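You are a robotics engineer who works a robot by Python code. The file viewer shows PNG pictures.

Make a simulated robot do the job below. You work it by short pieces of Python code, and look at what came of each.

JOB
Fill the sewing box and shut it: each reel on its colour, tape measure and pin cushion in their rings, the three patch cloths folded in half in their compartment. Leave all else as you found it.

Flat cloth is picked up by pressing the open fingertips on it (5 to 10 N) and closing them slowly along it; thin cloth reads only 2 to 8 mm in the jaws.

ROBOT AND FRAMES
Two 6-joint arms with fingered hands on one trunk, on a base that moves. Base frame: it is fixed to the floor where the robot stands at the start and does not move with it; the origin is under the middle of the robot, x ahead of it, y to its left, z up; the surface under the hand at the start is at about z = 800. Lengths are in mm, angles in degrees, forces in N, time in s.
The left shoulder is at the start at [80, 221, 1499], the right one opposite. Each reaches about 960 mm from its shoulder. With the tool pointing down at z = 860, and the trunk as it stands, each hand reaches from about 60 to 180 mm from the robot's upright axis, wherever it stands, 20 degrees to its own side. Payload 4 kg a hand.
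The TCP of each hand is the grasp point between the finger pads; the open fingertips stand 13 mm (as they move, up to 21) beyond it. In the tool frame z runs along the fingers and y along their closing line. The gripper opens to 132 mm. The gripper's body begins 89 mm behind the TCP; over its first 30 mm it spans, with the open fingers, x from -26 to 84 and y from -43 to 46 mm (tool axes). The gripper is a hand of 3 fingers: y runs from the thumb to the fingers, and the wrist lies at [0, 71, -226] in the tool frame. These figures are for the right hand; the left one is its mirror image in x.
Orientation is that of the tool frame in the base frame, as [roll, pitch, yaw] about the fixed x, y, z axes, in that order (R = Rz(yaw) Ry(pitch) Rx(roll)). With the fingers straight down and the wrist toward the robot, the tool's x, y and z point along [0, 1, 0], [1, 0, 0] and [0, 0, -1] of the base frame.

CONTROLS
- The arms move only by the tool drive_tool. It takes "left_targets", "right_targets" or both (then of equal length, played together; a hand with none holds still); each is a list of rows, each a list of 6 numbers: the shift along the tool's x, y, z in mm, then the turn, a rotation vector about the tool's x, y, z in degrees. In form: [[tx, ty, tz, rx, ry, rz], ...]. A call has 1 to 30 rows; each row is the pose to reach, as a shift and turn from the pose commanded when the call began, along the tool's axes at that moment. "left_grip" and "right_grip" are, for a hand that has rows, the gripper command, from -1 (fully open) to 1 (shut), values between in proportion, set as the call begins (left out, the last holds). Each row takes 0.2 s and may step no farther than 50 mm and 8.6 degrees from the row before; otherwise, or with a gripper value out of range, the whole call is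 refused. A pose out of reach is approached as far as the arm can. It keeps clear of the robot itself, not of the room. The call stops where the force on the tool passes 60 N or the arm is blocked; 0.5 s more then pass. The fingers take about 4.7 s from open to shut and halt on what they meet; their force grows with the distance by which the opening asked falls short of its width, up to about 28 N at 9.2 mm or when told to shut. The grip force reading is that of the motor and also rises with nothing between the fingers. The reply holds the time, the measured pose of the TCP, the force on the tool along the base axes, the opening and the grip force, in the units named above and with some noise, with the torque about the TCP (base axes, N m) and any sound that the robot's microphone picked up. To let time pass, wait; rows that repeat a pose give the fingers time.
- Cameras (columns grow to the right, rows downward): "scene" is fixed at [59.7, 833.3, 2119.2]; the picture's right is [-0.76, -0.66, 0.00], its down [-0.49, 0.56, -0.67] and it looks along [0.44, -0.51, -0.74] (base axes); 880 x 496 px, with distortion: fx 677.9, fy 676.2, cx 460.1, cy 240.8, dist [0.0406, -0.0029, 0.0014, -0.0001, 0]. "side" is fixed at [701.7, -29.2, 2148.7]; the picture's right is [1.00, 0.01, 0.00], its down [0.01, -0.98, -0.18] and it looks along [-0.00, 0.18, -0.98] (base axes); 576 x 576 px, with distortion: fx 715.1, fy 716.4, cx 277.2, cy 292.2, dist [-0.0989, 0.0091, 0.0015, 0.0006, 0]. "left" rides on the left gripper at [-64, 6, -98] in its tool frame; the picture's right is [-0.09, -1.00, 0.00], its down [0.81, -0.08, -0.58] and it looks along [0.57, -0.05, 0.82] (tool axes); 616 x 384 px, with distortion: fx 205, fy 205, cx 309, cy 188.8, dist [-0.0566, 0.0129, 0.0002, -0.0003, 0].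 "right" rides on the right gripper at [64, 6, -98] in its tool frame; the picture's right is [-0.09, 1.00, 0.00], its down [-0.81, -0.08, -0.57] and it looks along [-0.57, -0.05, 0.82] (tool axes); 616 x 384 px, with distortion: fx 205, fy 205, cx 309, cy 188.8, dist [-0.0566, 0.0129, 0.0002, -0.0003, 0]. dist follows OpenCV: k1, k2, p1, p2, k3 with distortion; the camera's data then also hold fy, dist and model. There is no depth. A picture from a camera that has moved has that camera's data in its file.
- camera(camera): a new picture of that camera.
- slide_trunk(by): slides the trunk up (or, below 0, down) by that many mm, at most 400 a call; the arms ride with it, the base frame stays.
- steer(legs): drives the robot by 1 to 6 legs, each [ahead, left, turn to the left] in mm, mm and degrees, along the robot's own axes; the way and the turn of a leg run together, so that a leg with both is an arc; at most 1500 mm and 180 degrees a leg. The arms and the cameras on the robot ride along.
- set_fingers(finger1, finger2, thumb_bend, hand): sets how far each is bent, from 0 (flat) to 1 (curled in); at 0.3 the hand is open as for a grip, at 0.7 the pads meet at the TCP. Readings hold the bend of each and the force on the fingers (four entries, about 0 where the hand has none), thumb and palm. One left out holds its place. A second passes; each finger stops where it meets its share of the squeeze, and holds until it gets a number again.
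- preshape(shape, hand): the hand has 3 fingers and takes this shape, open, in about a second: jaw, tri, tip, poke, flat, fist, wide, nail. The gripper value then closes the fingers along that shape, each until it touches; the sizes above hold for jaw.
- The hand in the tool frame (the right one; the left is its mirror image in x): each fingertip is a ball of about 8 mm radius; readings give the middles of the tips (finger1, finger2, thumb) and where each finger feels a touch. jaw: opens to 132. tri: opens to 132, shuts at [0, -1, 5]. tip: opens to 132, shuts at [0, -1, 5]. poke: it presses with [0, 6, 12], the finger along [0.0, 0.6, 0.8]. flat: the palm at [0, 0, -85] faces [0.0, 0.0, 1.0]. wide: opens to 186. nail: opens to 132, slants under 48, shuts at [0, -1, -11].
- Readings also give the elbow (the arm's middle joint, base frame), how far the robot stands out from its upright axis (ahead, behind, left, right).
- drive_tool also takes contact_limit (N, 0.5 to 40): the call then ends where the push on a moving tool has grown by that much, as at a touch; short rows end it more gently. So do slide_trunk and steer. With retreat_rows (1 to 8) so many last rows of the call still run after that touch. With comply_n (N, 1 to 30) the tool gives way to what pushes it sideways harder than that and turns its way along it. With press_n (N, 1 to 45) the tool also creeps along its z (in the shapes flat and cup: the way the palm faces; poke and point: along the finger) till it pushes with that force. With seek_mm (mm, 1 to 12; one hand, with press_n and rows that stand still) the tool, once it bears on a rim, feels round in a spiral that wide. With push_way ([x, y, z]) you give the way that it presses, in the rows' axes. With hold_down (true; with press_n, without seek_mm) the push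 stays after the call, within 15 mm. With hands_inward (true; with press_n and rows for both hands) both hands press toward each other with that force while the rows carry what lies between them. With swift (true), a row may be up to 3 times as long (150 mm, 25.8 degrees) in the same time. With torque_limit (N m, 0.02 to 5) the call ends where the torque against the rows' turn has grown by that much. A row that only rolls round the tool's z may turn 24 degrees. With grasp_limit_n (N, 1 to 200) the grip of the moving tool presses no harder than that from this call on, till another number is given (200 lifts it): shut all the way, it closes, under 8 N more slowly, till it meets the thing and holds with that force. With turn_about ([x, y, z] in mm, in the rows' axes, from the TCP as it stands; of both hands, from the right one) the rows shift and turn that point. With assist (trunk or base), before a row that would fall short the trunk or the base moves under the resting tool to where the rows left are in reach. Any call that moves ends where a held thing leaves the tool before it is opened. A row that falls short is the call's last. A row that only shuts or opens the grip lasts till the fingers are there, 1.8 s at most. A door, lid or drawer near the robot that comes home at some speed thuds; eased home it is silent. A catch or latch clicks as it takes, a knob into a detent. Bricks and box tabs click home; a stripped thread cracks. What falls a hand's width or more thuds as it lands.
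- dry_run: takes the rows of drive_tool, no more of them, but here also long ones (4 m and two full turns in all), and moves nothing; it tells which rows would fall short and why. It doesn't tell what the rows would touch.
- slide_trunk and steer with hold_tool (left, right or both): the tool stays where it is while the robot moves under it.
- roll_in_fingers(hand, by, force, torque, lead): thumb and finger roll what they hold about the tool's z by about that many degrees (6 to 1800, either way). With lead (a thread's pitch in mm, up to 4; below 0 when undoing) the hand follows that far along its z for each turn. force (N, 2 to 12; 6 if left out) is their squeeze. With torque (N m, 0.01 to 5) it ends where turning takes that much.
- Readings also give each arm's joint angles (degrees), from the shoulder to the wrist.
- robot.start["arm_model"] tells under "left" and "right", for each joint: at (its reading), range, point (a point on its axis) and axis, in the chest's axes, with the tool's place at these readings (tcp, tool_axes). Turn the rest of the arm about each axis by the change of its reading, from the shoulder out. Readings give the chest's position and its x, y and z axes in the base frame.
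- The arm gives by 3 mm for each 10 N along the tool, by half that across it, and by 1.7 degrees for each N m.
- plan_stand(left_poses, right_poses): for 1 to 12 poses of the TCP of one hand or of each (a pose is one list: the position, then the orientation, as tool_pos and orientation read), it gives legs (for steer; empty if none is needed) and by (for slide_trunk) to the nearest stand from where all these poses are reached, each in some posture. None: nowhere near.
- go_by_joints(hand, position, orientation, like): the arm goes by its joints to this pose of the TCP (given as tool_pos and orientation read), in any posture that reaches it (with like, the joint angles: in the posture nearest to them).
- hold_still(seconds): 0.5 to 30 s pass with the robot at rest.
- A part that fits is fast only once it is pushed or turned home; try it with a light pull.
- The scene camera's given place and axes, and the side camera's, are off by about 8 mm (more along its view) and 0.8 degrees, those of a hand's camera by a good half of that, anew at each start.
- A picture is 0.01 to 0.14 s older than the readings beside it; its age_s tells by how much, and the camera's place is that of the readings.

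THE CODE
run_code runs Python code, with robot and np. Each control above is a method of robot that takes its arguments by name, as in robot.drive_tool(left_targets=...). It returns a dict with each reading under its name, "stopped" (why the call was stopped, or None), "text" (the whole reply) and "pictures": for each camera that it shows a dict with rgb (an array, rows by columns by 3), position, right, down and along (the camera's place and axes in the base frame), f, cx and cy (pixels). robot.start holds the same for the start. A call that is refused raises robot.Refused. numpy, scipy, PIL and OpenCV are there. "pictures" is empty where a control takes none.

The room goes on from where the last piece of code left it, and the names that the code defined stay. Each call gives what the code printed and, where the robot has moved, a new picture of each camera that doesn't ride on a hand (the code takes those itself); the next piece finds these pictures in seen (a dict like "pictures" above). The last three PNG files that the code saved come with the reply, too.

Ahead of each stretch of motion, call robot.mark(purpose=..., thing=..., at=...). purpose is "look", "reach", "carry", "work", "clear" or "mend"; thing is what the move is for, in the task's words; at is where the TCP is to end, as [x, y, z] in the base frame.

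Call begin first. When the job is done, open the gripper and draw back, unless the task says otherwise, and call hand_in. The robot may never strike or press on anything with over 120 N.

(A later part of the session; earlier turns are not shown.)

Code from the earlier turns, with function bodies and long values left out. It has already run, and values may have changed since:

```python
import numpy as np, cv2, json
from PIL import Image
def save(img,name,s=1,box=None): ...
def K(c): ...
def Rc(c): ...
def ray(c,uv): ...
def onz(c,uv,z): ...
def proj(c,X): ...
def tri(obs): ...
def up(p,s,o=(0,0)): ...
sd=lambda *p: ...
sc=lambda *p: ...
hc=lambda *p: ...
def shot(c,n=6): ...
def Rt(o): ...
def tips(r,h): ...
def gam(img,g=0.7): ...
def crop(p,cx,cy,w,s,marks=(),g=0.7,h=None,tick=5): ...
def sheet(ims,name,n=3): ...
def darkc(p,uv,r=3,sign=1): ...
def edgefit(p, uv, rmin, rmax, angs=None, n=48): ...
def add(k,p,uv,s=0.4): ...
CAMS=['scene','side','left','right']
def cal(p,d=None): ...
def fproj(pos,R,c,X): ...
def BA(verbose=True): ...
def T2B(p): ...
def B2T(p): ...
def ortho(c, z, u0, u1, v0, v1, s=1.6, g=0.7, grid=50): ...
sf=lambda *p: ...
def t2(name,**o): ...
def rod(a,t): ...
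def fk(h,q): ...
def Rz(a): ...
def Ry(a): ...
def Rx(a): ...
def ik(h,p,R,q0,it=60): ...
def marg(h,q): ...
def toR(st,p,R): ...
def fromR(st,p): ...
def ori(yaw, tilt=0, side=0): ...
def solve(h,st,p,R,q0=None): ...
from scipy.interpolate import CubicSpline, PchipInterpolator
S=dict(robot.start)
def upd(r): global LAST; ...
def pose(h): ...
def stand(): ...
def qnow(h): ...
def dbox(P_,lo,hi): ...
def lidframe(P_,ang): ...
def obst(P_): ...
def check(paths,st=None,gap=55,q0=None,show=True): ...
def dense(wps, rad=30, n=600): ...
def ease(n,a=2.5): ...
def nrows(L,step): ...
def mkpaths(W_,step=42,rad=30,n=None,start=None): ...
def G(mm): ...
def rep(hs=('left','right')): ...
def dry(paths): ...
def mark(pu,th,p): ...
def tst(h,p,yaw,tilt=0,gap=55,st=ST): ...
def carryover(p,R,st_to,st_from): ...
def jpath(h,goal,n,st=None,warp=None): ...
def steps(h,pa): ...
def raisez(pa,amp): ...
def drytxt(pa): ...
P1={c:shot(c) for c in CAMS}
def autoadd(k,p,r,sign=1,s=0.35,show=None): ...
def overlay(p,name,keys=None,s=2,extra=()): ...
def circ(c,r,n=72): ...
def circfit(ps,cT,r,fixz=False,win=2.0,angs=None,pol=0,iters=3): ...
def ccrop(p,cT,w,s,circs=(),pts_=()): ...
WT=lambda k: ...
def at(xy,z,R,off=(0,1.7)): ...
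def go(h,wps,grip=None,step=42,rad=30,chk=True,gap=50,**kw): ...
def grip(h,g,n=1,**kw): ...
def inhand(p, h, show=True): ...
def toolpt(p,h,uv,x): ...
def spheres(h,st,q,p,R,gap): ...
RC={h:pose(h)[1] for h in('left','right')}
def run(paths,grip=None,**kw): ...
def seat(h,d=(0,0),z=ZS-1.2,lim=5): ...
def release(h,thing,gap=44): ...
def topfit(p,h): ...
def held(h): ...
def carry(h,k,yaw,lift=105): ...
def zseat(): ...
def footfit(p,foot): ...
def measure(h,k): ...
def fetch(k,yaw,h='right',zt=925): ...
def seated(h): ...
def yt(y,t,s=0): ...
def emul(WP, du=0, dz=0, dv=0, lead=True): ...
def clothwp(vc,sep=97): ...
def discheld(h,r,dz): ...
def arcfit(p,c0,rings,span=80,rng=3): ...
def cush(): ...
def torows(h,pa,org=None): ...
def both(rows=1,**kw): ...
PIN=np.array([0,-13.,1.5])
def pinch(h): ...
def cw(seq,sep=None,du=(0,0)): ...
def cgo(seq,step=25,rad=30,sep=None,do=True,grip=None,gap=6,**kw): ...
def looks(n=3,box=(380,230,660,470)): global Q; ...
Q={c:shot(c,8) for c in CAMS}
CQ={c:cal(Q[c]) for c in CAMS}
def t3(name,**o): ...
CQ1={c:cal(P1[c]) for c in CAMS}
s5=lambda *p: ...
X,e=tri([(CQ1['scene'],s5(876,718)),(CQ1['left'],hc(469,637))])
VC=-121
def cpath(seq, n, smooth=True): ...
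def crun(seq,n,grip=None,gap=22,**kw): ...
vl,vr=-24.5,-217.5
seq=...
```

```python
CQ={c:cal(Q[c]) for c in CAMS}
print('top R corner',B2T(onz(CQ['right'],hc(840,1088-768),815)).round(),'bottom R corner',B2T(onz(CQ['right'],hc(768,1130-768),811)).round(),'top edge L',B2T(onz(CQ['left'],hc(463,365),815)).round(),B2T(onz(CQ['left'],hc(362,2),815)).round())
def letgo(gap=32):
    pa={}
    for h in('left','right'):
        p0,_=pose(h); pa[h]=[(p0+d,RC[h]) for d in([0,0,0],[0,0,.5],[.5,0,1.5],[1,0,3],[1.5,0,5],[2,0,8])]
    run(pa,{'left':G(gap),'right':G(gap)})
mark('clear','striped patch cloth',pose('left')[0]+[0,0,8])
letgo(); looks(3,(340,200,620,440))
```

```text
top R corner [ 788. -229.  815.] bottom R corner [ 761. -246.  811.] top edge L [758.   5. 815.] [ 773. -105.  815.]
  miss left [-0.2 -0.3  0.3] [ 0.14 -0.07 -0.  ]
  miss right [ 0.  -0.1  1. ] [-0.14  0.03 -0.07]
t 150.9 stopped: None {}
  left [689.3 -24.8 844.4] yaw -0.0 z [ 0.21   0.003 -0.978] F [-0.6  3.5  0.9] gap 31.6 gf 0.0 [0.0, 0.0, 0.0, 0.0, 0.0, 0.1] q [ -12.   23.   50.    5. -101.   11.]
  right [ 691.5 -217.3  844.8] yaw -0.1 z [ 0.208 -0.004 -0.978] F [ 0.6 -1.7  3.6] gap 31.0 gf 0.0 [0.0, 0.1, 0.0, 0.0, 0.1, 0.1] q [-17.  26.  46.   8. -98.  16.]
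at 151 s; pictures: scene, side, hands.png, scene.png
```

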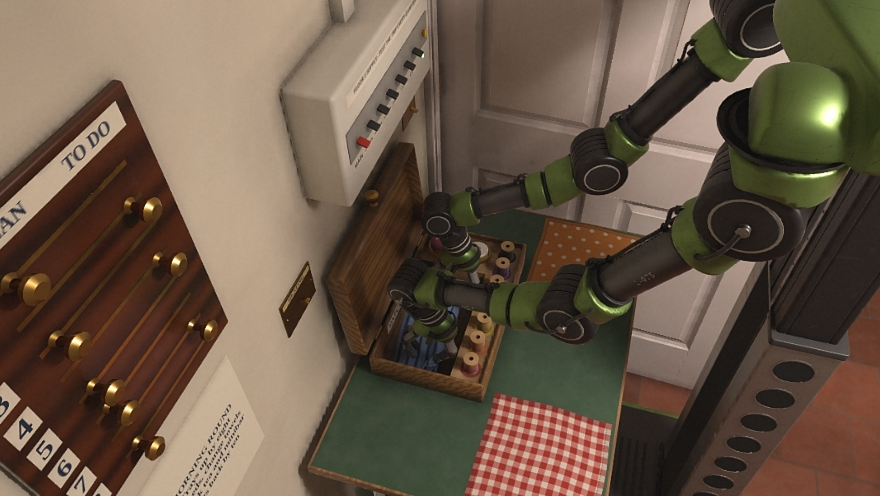

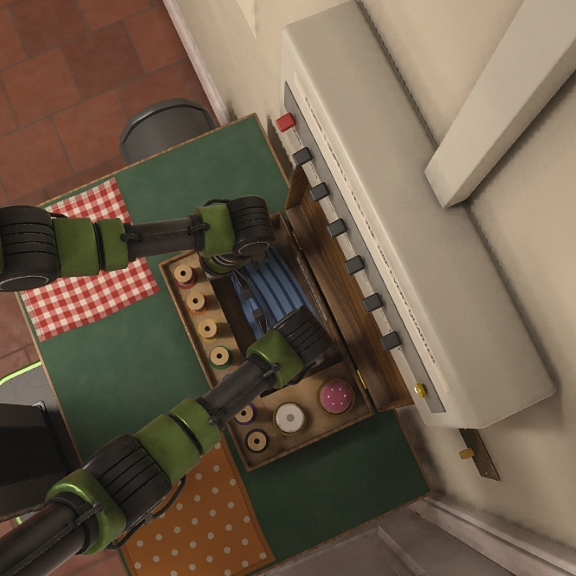

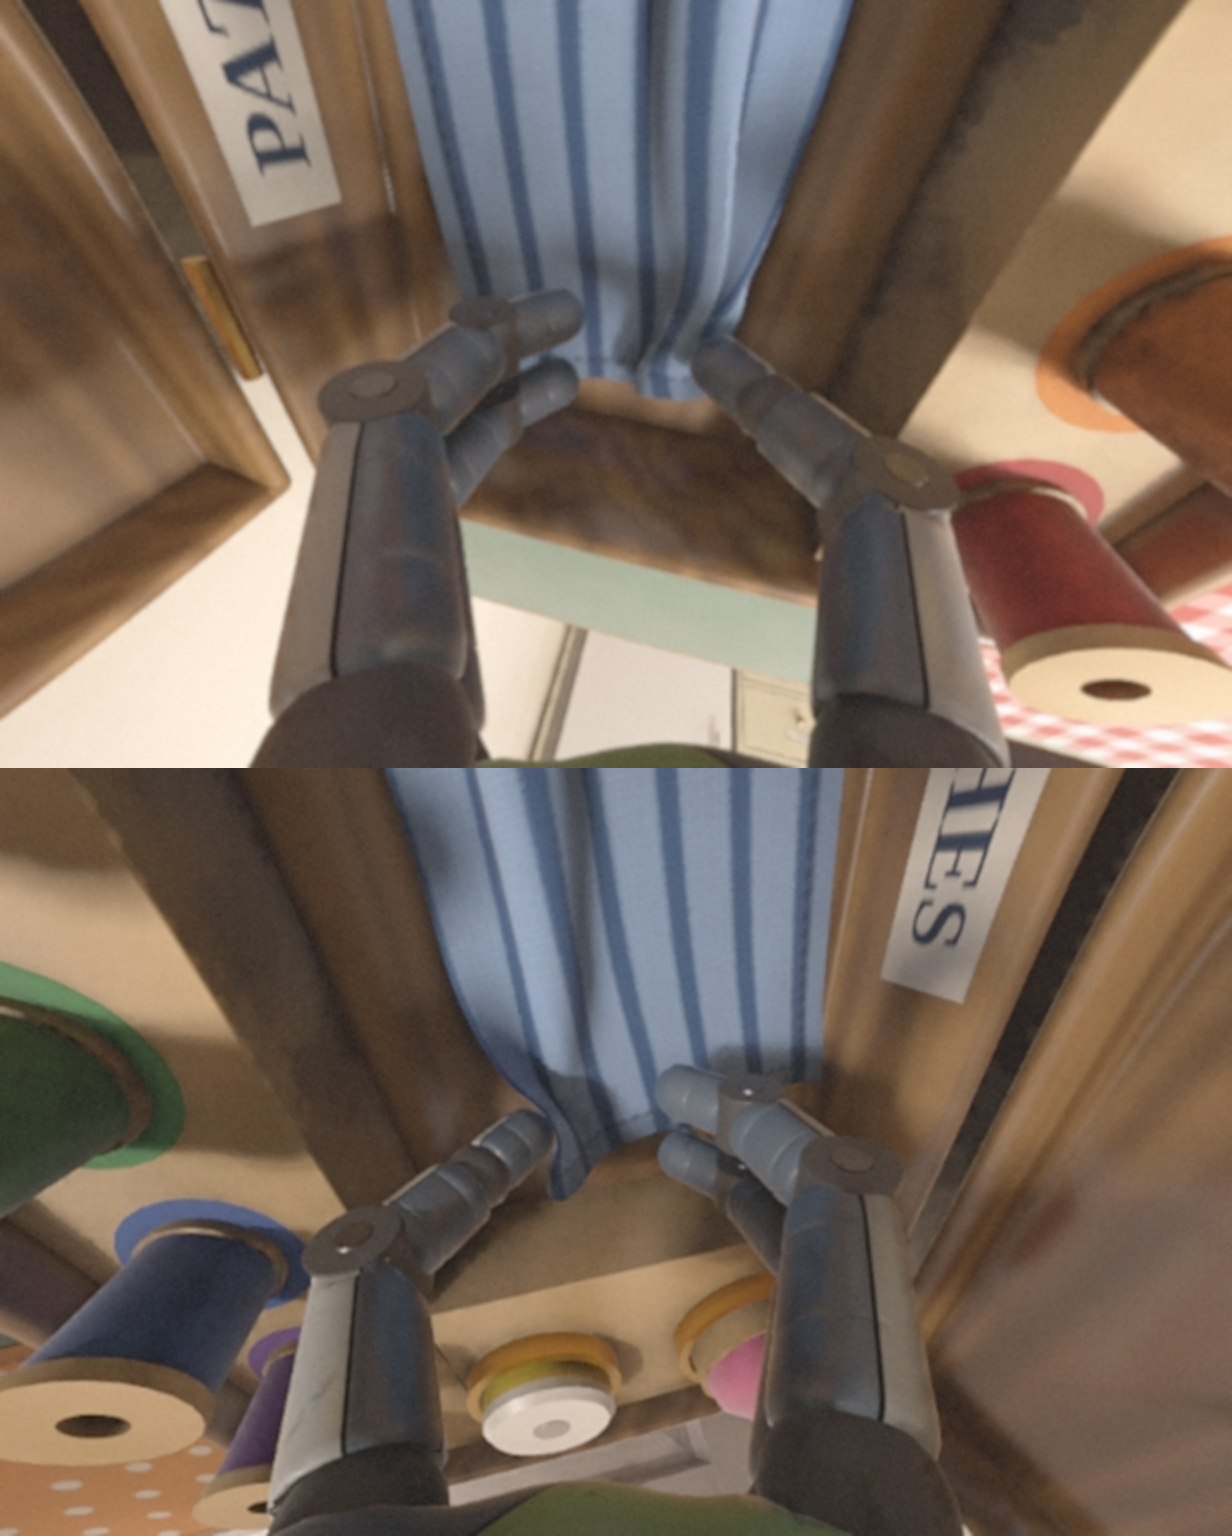

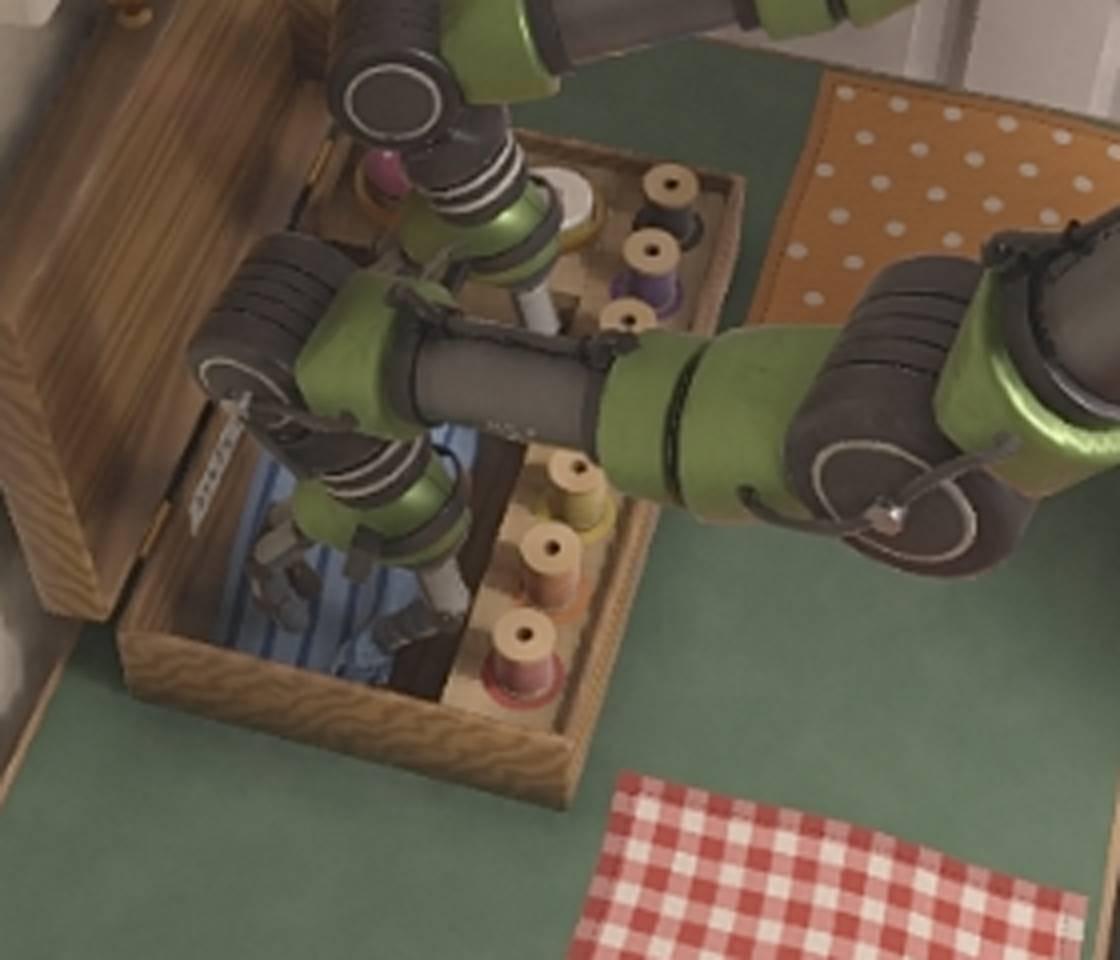

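```python
WP={h:[(pose(h)[0]+[2,0,45],ori(0,17)),(pose(h)[0]+[-8,0,100],ori(0,29))] for h in('left','right')}
pa=mkpaths(WP,30,30,start={h:(pose(h)[0],RC[h]) for h in WP}); check(pa,gap=32); t=drytxt(pa); print(t.split('\n')[0])
mark('clear','striped patch cloth',WP['left'][-1][0])
if 'would' not in t: run(pa)
looks(5,(340,200,620,440))
Image.fromarray(ortho(cal(Q['side']),815,600,820,-300,60,3.5)).save('a.png')
```

```text
left rows 6 noIK [] margin [ 93.  73.  51. 159.   7. 158.] maxdq 10 q [ -14.    7.   89.    3. -107.   14.] {'table': (35, 0, 27), 'box': (19, 0, 28)}
right rows 6 noIK [] margin [ 88.  75.  48. 156.   8. 152.] maxdq 10 q [ -19.    9.   87.    4. -106.   20.] {'table': (35, 0, 27), 'box': (21, 0, 29)}
 arm-arm 24 0
every row is in reach
  miss left [-0.3  0.4 -0.1] [-0.2  0.  -0.1]
  miss right [ 0.5 -0.2  0.2] [ 0.3  0.1 -0.1]
t 152.7 stopped: None {}
  left [681.1 -24.3 944.3] yaw 0.0 z [ 0.485 -0.004 -0.875] F [-1.3  3.8  0.1] gap 31.6 gf 0.0 [0.1, 0.1, 0.1, 0.1, 0.0, 0.0] q [ -14.    7.   90.    3. -107.   14.]
  right [ 684.  -217.5  945. ] yaw -0.3 z [ 0.483  0.004 -0.875] F [-0.7 -3.   3.4] gap 31.0 gf 0.0 [0.0, 0.0, 0.1, 0.0, 0.0, 0.0] q [ -19.    9.   87.    4. -106.   20.]
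at 153 s; pictures: scene, side, hands.png, scene.png, a.png
```

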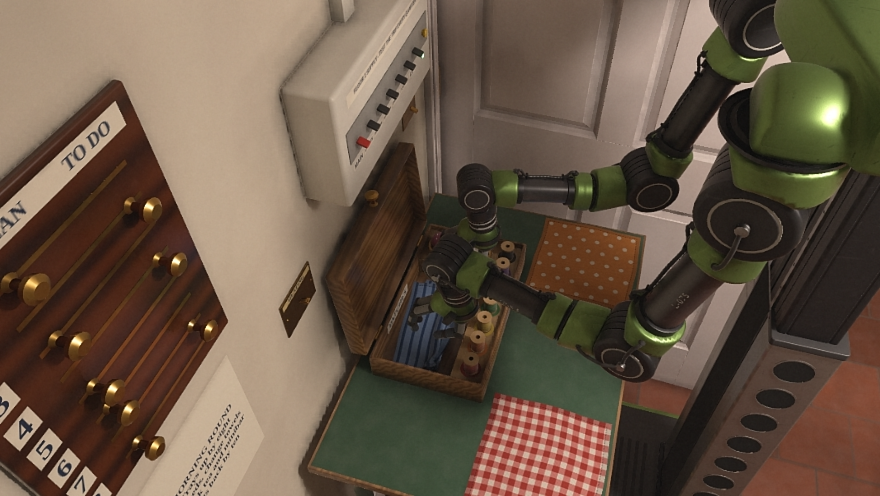

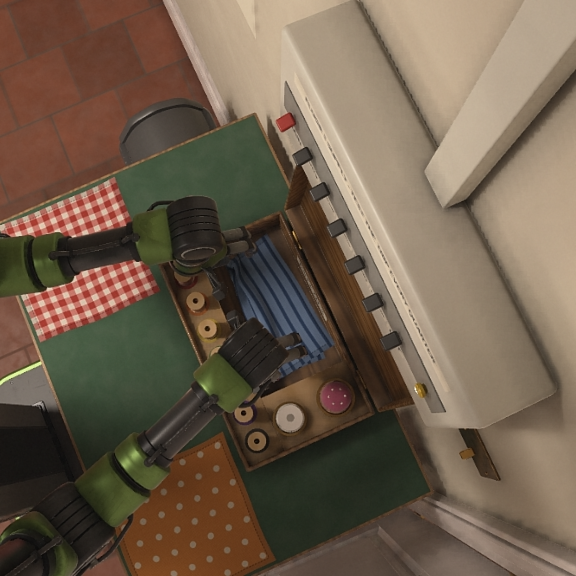

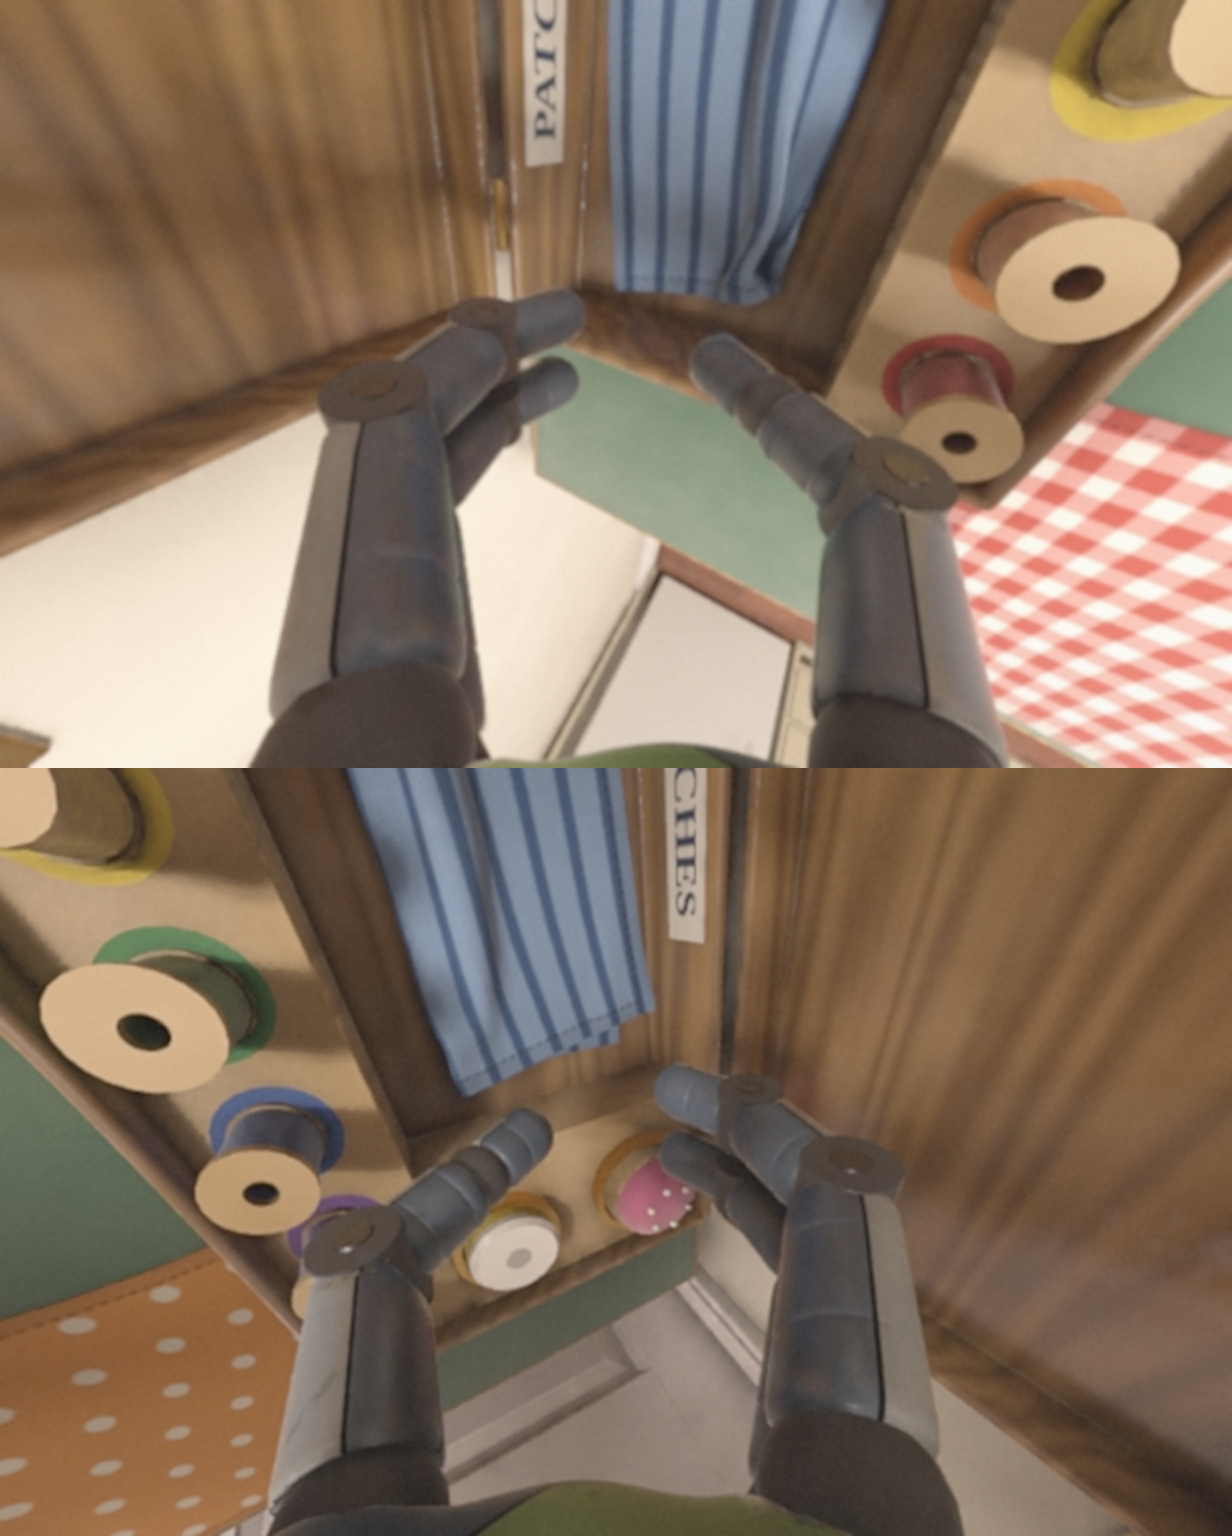

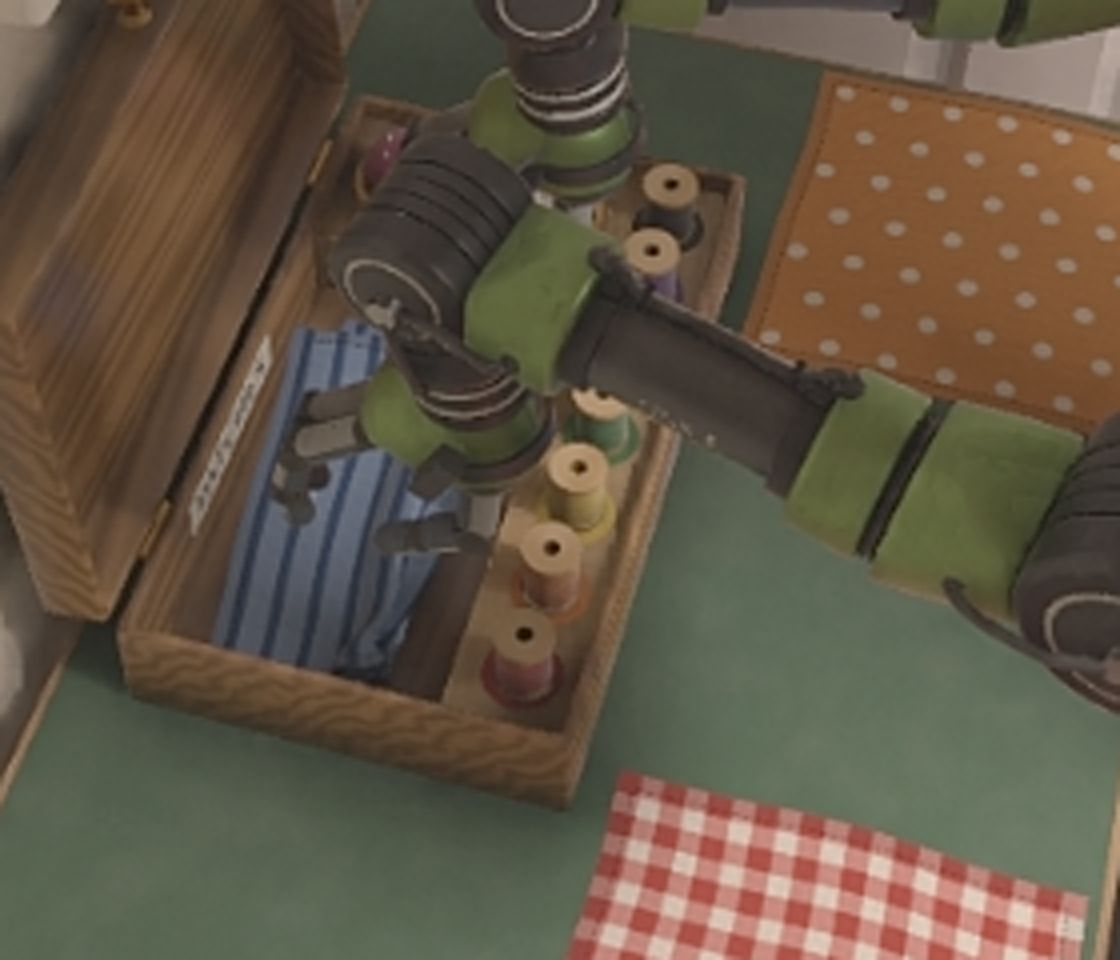

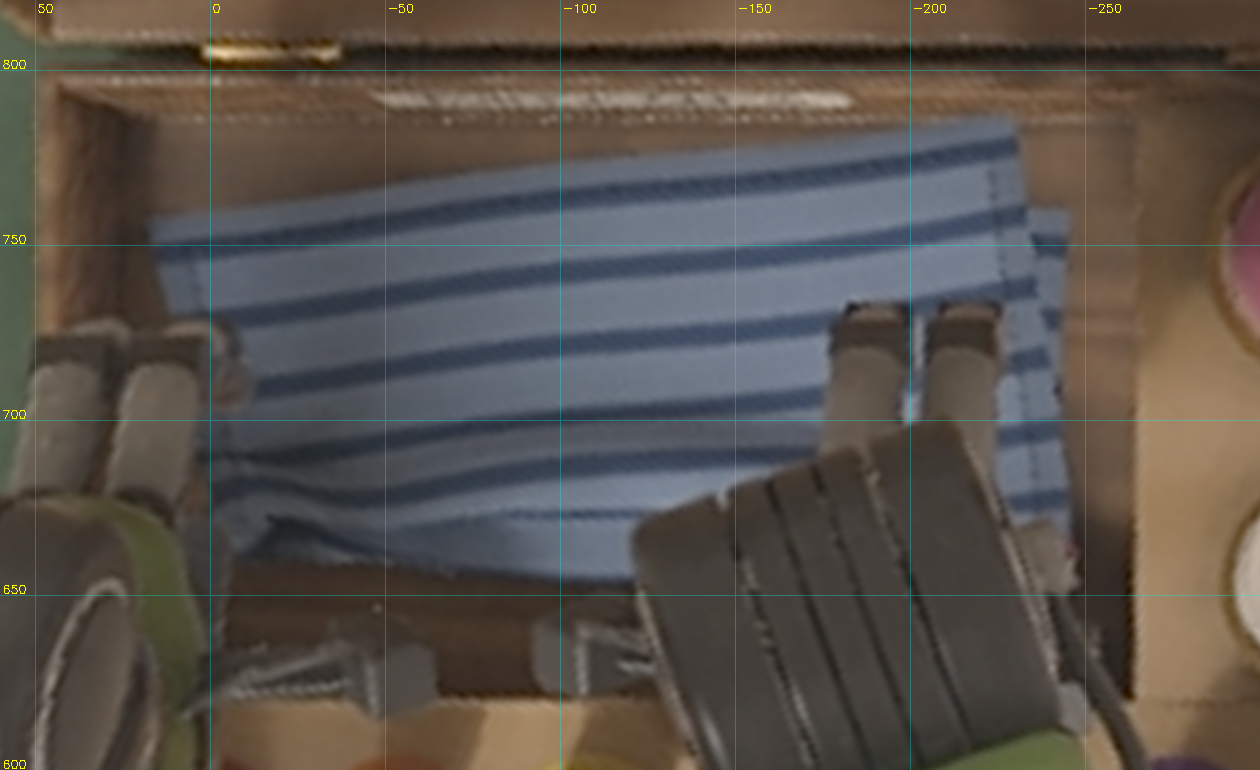

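```python
R=ori(0,20); TH_=np.array(S['right_fingertips'][2]); off=R@TH_; print(off)
a=np.array([706.,-217,832])-off
mark('mend','striped patch cloth',a-[22,0,8])
pa=mkpaths({'right':[(a,R)]},30,start={'right':(pose('right')[0],RC['right'])}); check(pa,gap=31)
check({'right':[(a+[0,0,-10],R),(a+[-22,0,-10],R)]},gap=31)
t=drytxt({'right':pa['right']+[(a+[0,0,-12],R),(a+[-22,0,-12],R)]}); print(t)
if 'would' not in t:
    run(pa)
    p0,_=pose('right'); run({'right':[(p0-[0,0,2.*k],RC['right']) for k in range(1,8)]},contact_limit=3)
    print('thumb centre',(pose('right')[0]+off).round(1))
```

```text
[-22.35466716   0.3        -13.13806897]
right rows 6 noIK [] margin [ 88.  76.  42. 158.  10. 152.] maxdq 11 q [-16.  27.  44.   6. -91.  16.] {'table': (24, 5, 27), 'lid': (31, 5, 20), 'box': (20, 5, 20)}
 arm-arm 26 0
right rows 2 noIK [] margin [ 90.  89.  38. 158.  24. 155.] maxdq 9 q [-17.  23.  49.   6. -91.  17.] {'table': (14, 0, 27), 'lid': (32, 0, 21), 'box': (12, 1, 29)}
 arm-arm 56 1
every row is in reach
right fingertips at the last pose, as now bent (base frame): [[750.0, 115.0, 836.0], [760.0, 93.0, 836.0], [713.0, 84.0, 819.0]]
  miss right [-0.3  0.2 -0.1] [-0.1 -0.2  0. ]
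t 154.4 stopped: None {}
  right [ 728.  -217.1  845. ] yaw 0.0 z [ 0.345 -0.002 -0.938] F [-0.4 -2.   3.5] gap 31.0 gf 0.0 [0.0, 0.1, 0.0, 0.0, 0.1, 0.0] q [-17.  27.  45.   6. -90.  16.]
  miss right [0.1 0.3 1. ] [-0.07 -0.14  0.  ]
t 156.8 stopped: stopped in row 7 (right hand): the force on the tool changed by as much as was asked; the commanded pose now lies on the row's line, as far along as the tool got {}
  right [ 728.1 -216.9  832. ] yaw 0.0 z [ 0.345 -0.002 -0.938] F [ 0.8 -0.   0.8] gap 31.9 gf 0.1 [0.0, 0.0, 0.0, 0.0, 0.1, 0.0] q [-17.  29.  39.   6. -87.  16.]
thumb centre [ 705.8 -216.6  818.9]
at 157 s; pictures: scene, side
```

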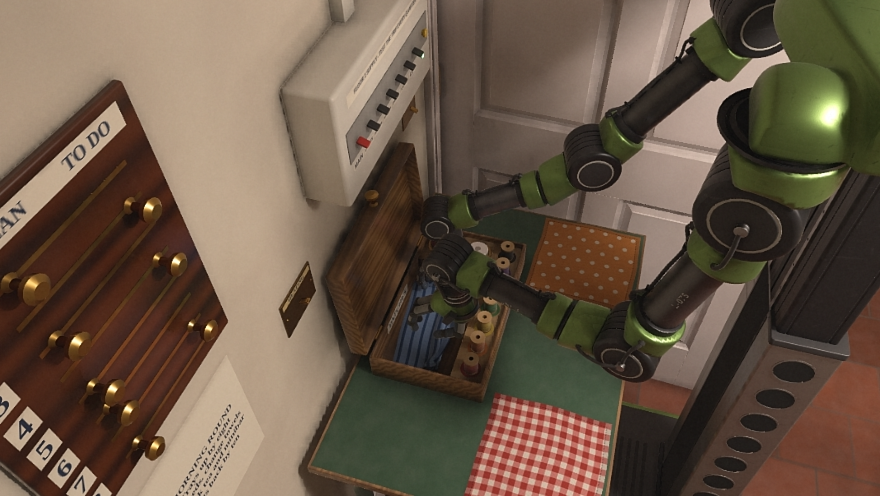

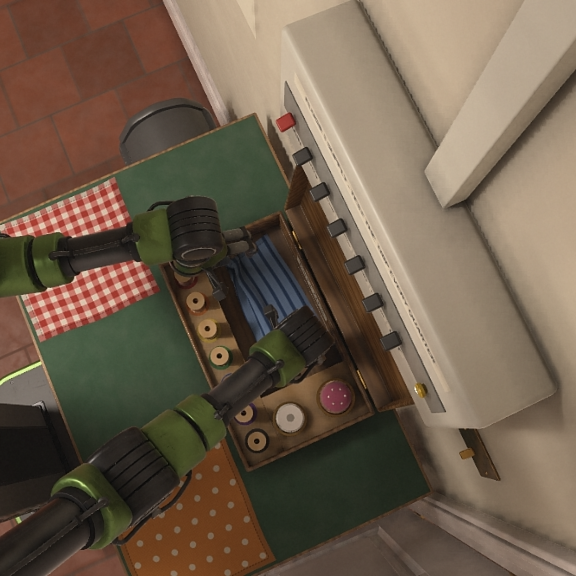

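```python
pb=shot('right',3)
p0,_=pose('right'); run({'right':[(p0+np.array([-22,-4,0])*s+[0,0,-.4],RC['right']) for s in ease(6)]})
pc_=shot('right',3)
Image.fromarray(np.vstack([cv2.resize(gam(p['rgb']),None,fx=2,fy=2,interpolation=cv2.INTER_CUBIC) for p in(pb,pc_)])).save('hands.png')
Image.fromarray(np.hstack([ortho(cal(p),811,620,800,-280,-120,3.5) for p in(pb,pc_)])).save('a.png')
```

```text
miss right [-0.1 -0.2  0.5] [-0.05 -0.1   0.  ]
t 158.5 stopped: None {}
  right [ 706.  -221.1  832.1] yaw 0.0 z [ 0.345 -0.002 -0.938] F [1.  0.2 0.4] gap 32.5 gf 0.0 [0.0, 0.1, 0.0, 0.0, 0.0, 0.1] q [-17.  23.  48.   6. -90.  16.]
at 158 s; pictures: scene, side, hands.png, a.png
```

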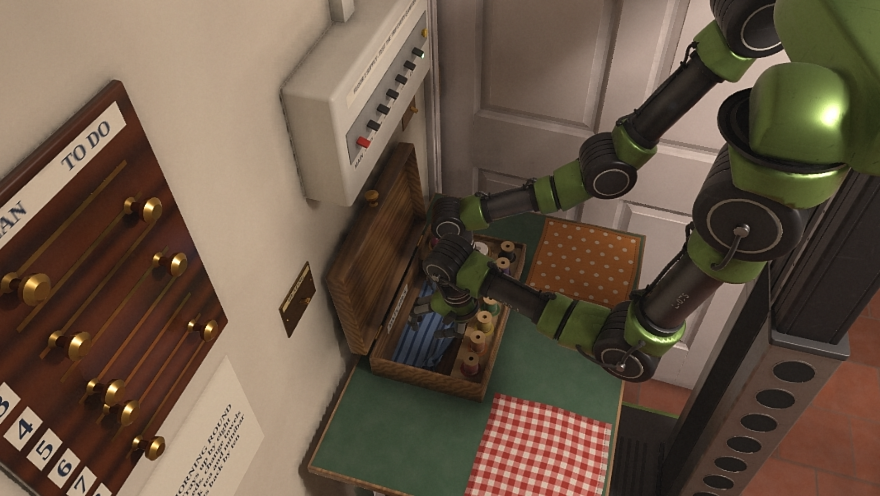

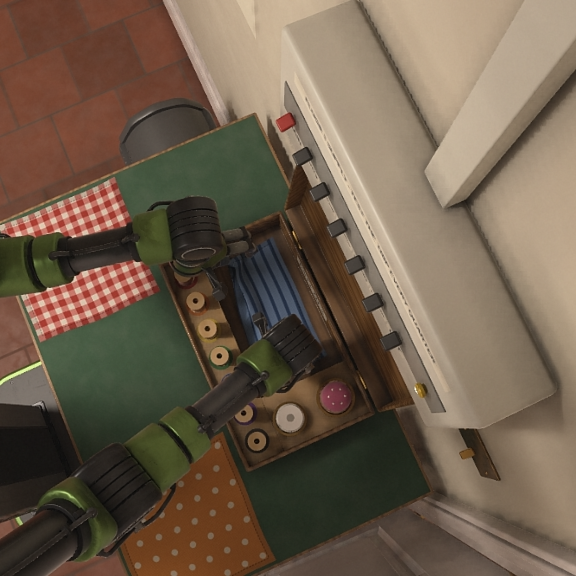

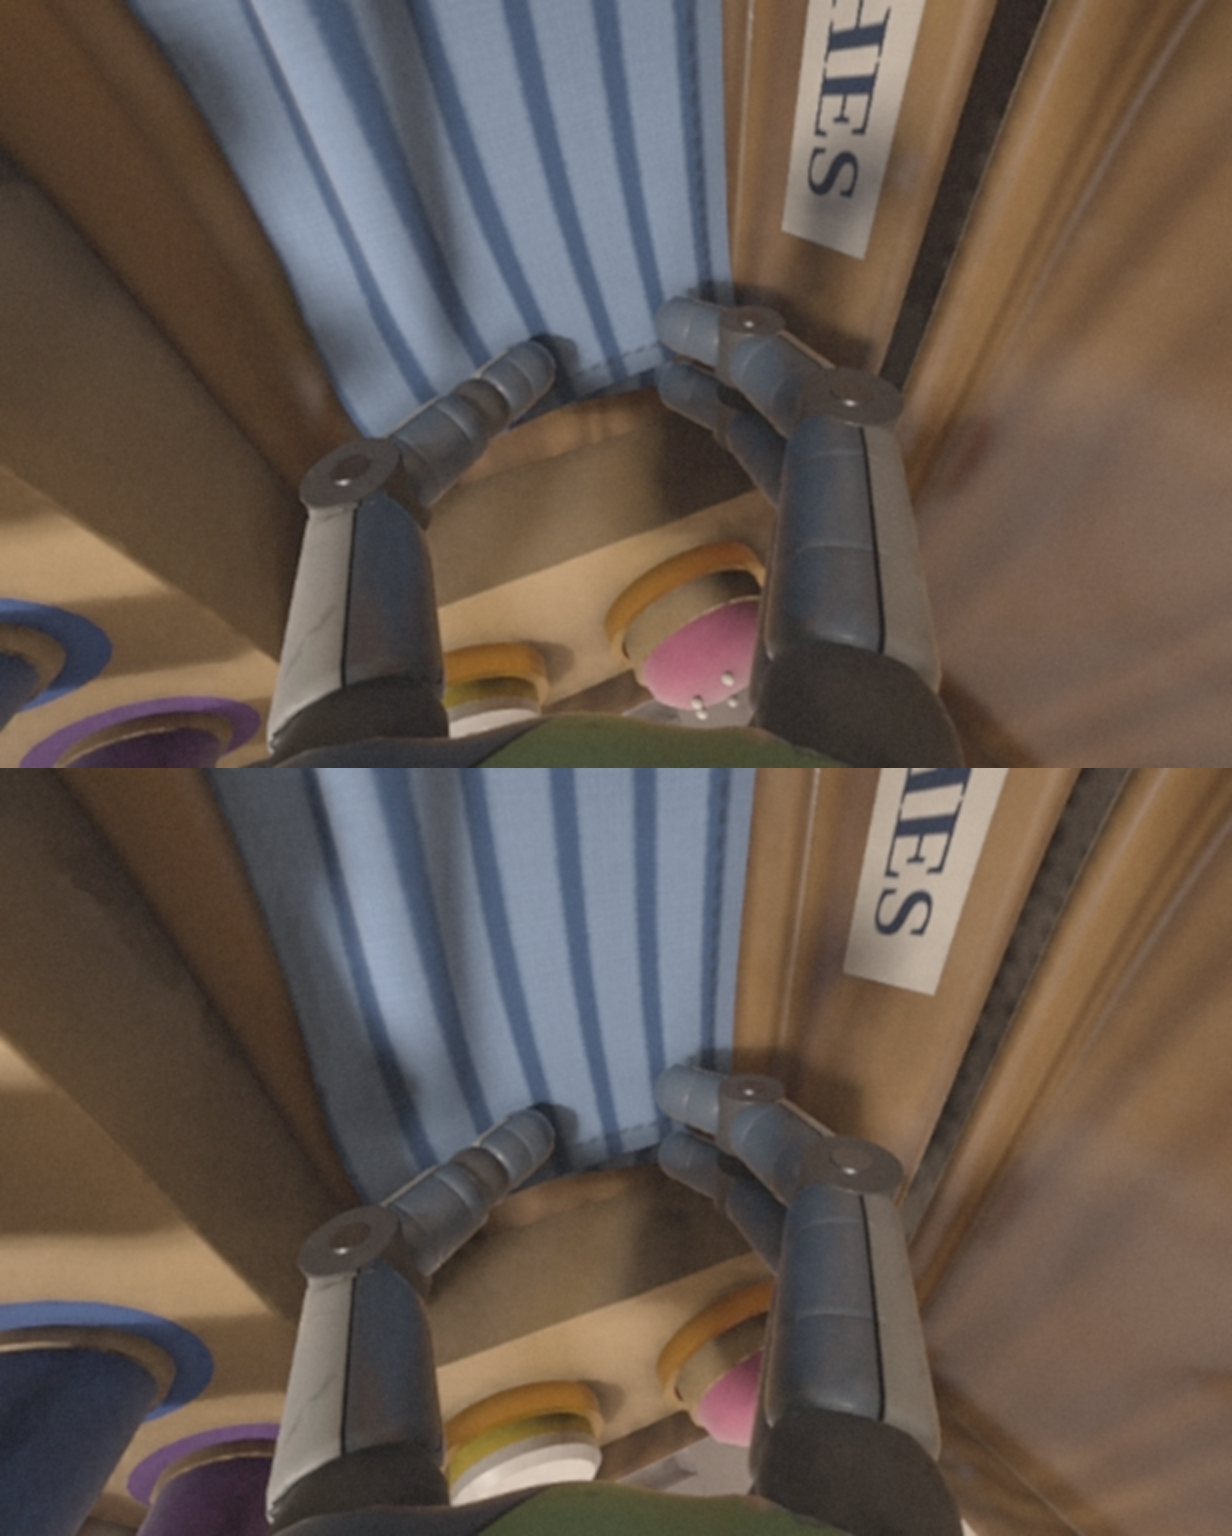

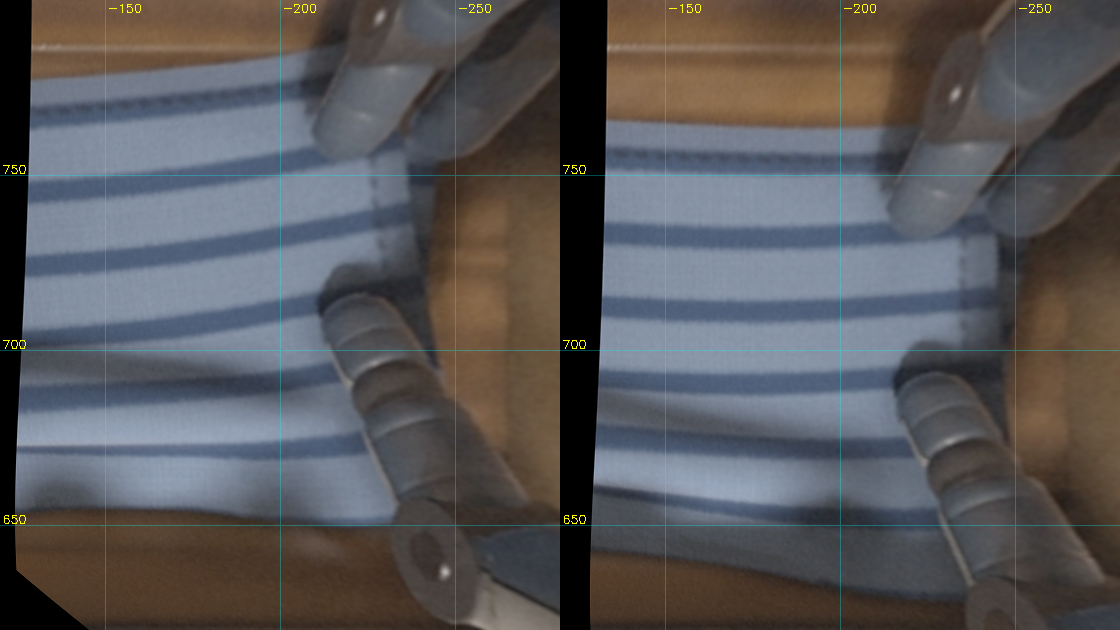

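```python
Image.fromarray(ortho(cal(P1['side']),802.5,250,560,-580,300,1.7,grid=25)).save('a.png')
def clothedges(p,u,v0,v1): pass
PL=np.array([404.,-320,818]); PR=np.array([401.,-517,818])
def topinch(PL,PR,mid,n=24,lead=4):
    st_={h:(pose(h)[0],RC[h]) for h in('left','right')}
    return st_
pR0=pose('right')[0]; pL0=pose('left')[0]
up_=mkpaths({'right':[(pR0+[0,0,45],ori(0,22)),(np.array([683,-219,944.]),ori(0,29))]},34,start={'right':(pR0,RC['right'])})['right']
WP={h:[(np.array([560,v-(75 if True else 0),935.]),ori(0,29)),(np.array([470,P_[1]+45,895.]),ori(0,21)),(P_+[4,0,25],ori(0,7)),(P_,ori(0,1))] for h,v,P_ in[('left',-24,PL),('right',-219,PR)]}
pb_=mkpaths(WP,42,45,start={'left':(pL0,RC['left']),'right':up_[-1]})
pa={'left':[(pL0,RC['left'])]*len(up_)+pb_['left'],'right':up_+pb_['right']}
check(pa,gap=31); print(drytxt(pa)); print([tuple(int(x) for x in p) for p,_ in pa['right']])
```

```text
left rows 20 noIK [] margin [ 47.  61.  46. 132.   8. 114.] maxdq 10 q [-58.  20.  48.  32. -92.  52.] {'table': (5, 19, 27), 'box': (40, 10, 27)}
right rows 20 noIK [] margin [ 74.  47.  37. 143.   6. 138.] maxdq 10 q [  33.  -11.   86.  -21. -109.  -33.] {'table': (5, 19, 27), 'door': (54, 19, 13), 'lid': (54, 0, 24), 'box': (13, 0, 29)}
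 arm-arm 26 5
every row is in reach
left fingertips at the last pose, as now bent (base frame): [[527.0, -125.0, 813.0], [517.0, -104.0, 813.0], [478.0, -135.0, 813.0]]
right fingertips at the last pose, as now bent (base frame): [[596.0, -285.0, 813.0], [606.0, -307.0, 813.0], [557.0, -316.0, 814.0]]
[(706, -221, 841), (705, -221, 861), (701, -220, 889), (692, -219, 916), (685, -219, 935), (683, -219, 944), (672, -225, 943), (648, -240, 941), (614, -260, 938), (581, -281, 936), (555, -308, 931), (536, -341, 924), (518, -375, 916), (501, -410, 908), (483, -444, 900), (462, -472, 887), (437, -494, 868), (412, -511, 846), (402, -516, 827), (401, -517, 818)]
at 158 s; pictures: scene, side, a.png
```

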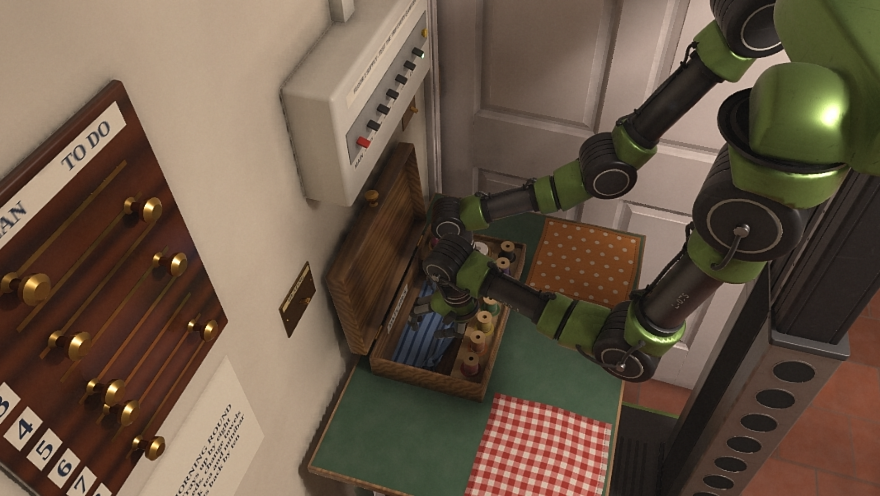

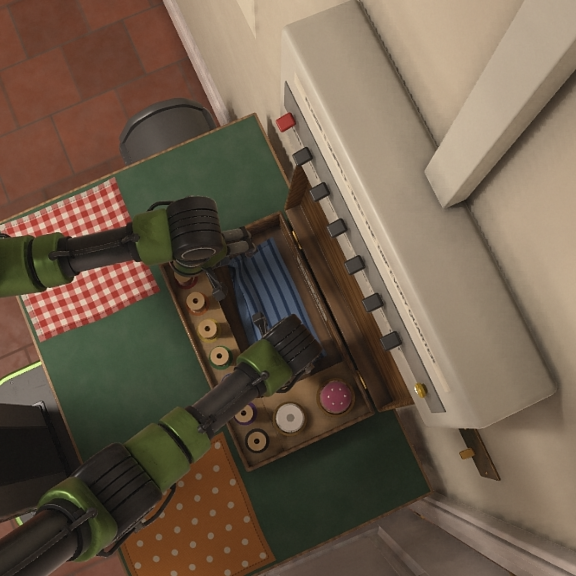

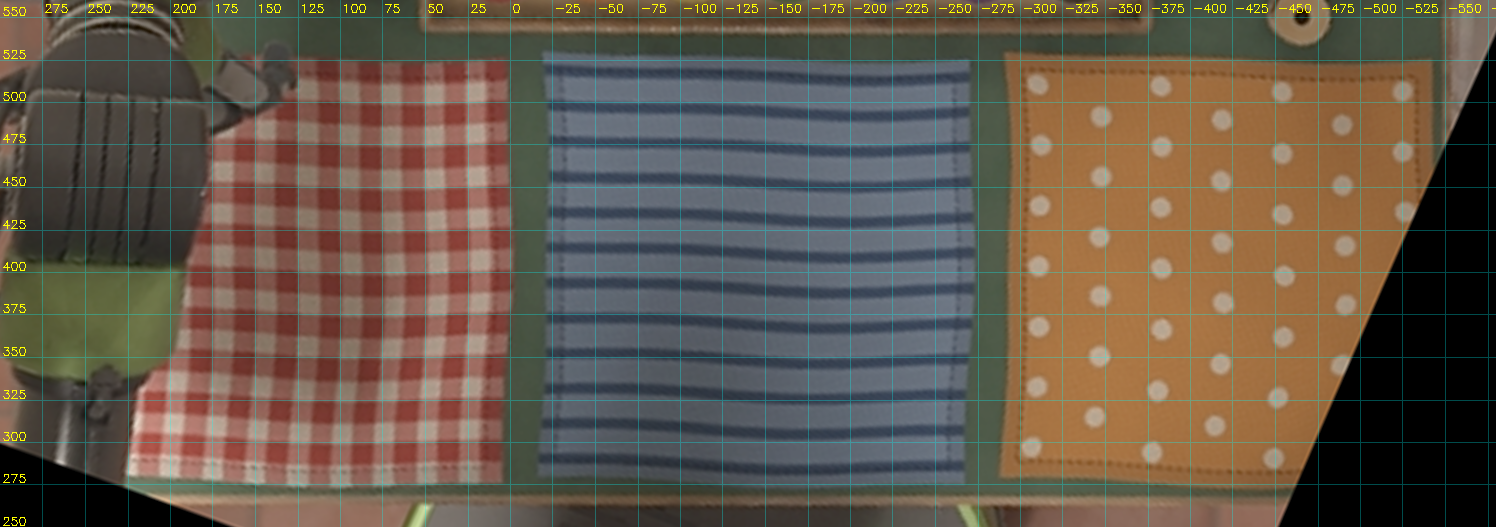

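```python
PL=np.array([404.,-320,819]); PR=np.array([399.7,-517,819])
WP={h:[(np.array([560,v-75,935.]),ori(0,29)),(np.array([470,P_[1]+45,895.]),ori(0,21)),(P_+[4,0,25],ori(0,7)),(P_,ori(0,1))] for h,v,P_ in[('left',-24,PL),('right',-219,PR)]}
pb_=mkpaths(WP,42,45,start={'left':(pL0,RC['left']),'right':up_[-1]})
pa={'left':[(pL0,RC['left'])]*len(up_)+pb_['left'],'right':up_+pb_['right']}
mark('reach','dotted patch cloth',PL)
run(pa,{'left':G(32),'right':G(32)})
looks(3,(340,200,680,440)); Qo=dict(Q)
Image.fromarray(ortho(cal(Q['side']),812,600,820,-300,60,3.5)).save('a.png'); print(S['left_fingertips'],S['right_fingertips'])
```

```text
miss left [ 0.7 -0.4 -0.5] [ 0.  -0.2 -0. ]
  miss right [ 0.2 -0.6 -0.5] [-0.   0.1  0.3]
t 163.7 stopped: None {}
  left [ 404.7 -320.4  818.5] yaw 0.0 z [ 0.021  0.    -1.   ] F [-0.7  3.2  1.8] gap 31.6 gf 0.1 [0.0, 0.0, 0.1, 0.0, 0.0, 0.1] q [-58.  20.  50.  32. -92.  52.]
  right [ 399.9 -517.6  818.5] yaw 0.3 z [ 0.016  0.    -1.   ] F [1.8 1.1 0.6] gap 32.5 gf 0.1 [0.0, 0.1, 0.0, 0.0, 0.0, 0.1] q [  32.  -11.   86.  -20. -109.  -32.]
[[-12.5, 24.0, 4.9], [12.1, 23.7, 5.1], [-0.7, -25.1, 4.6]] [[12.8, 23.3, 4.9], [-12.0, 23.8, 4.6], [-0.3, -25.0, 3.9]]
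at 164 s; pictures: scene, side, hands.png, scene.png, a.png
```

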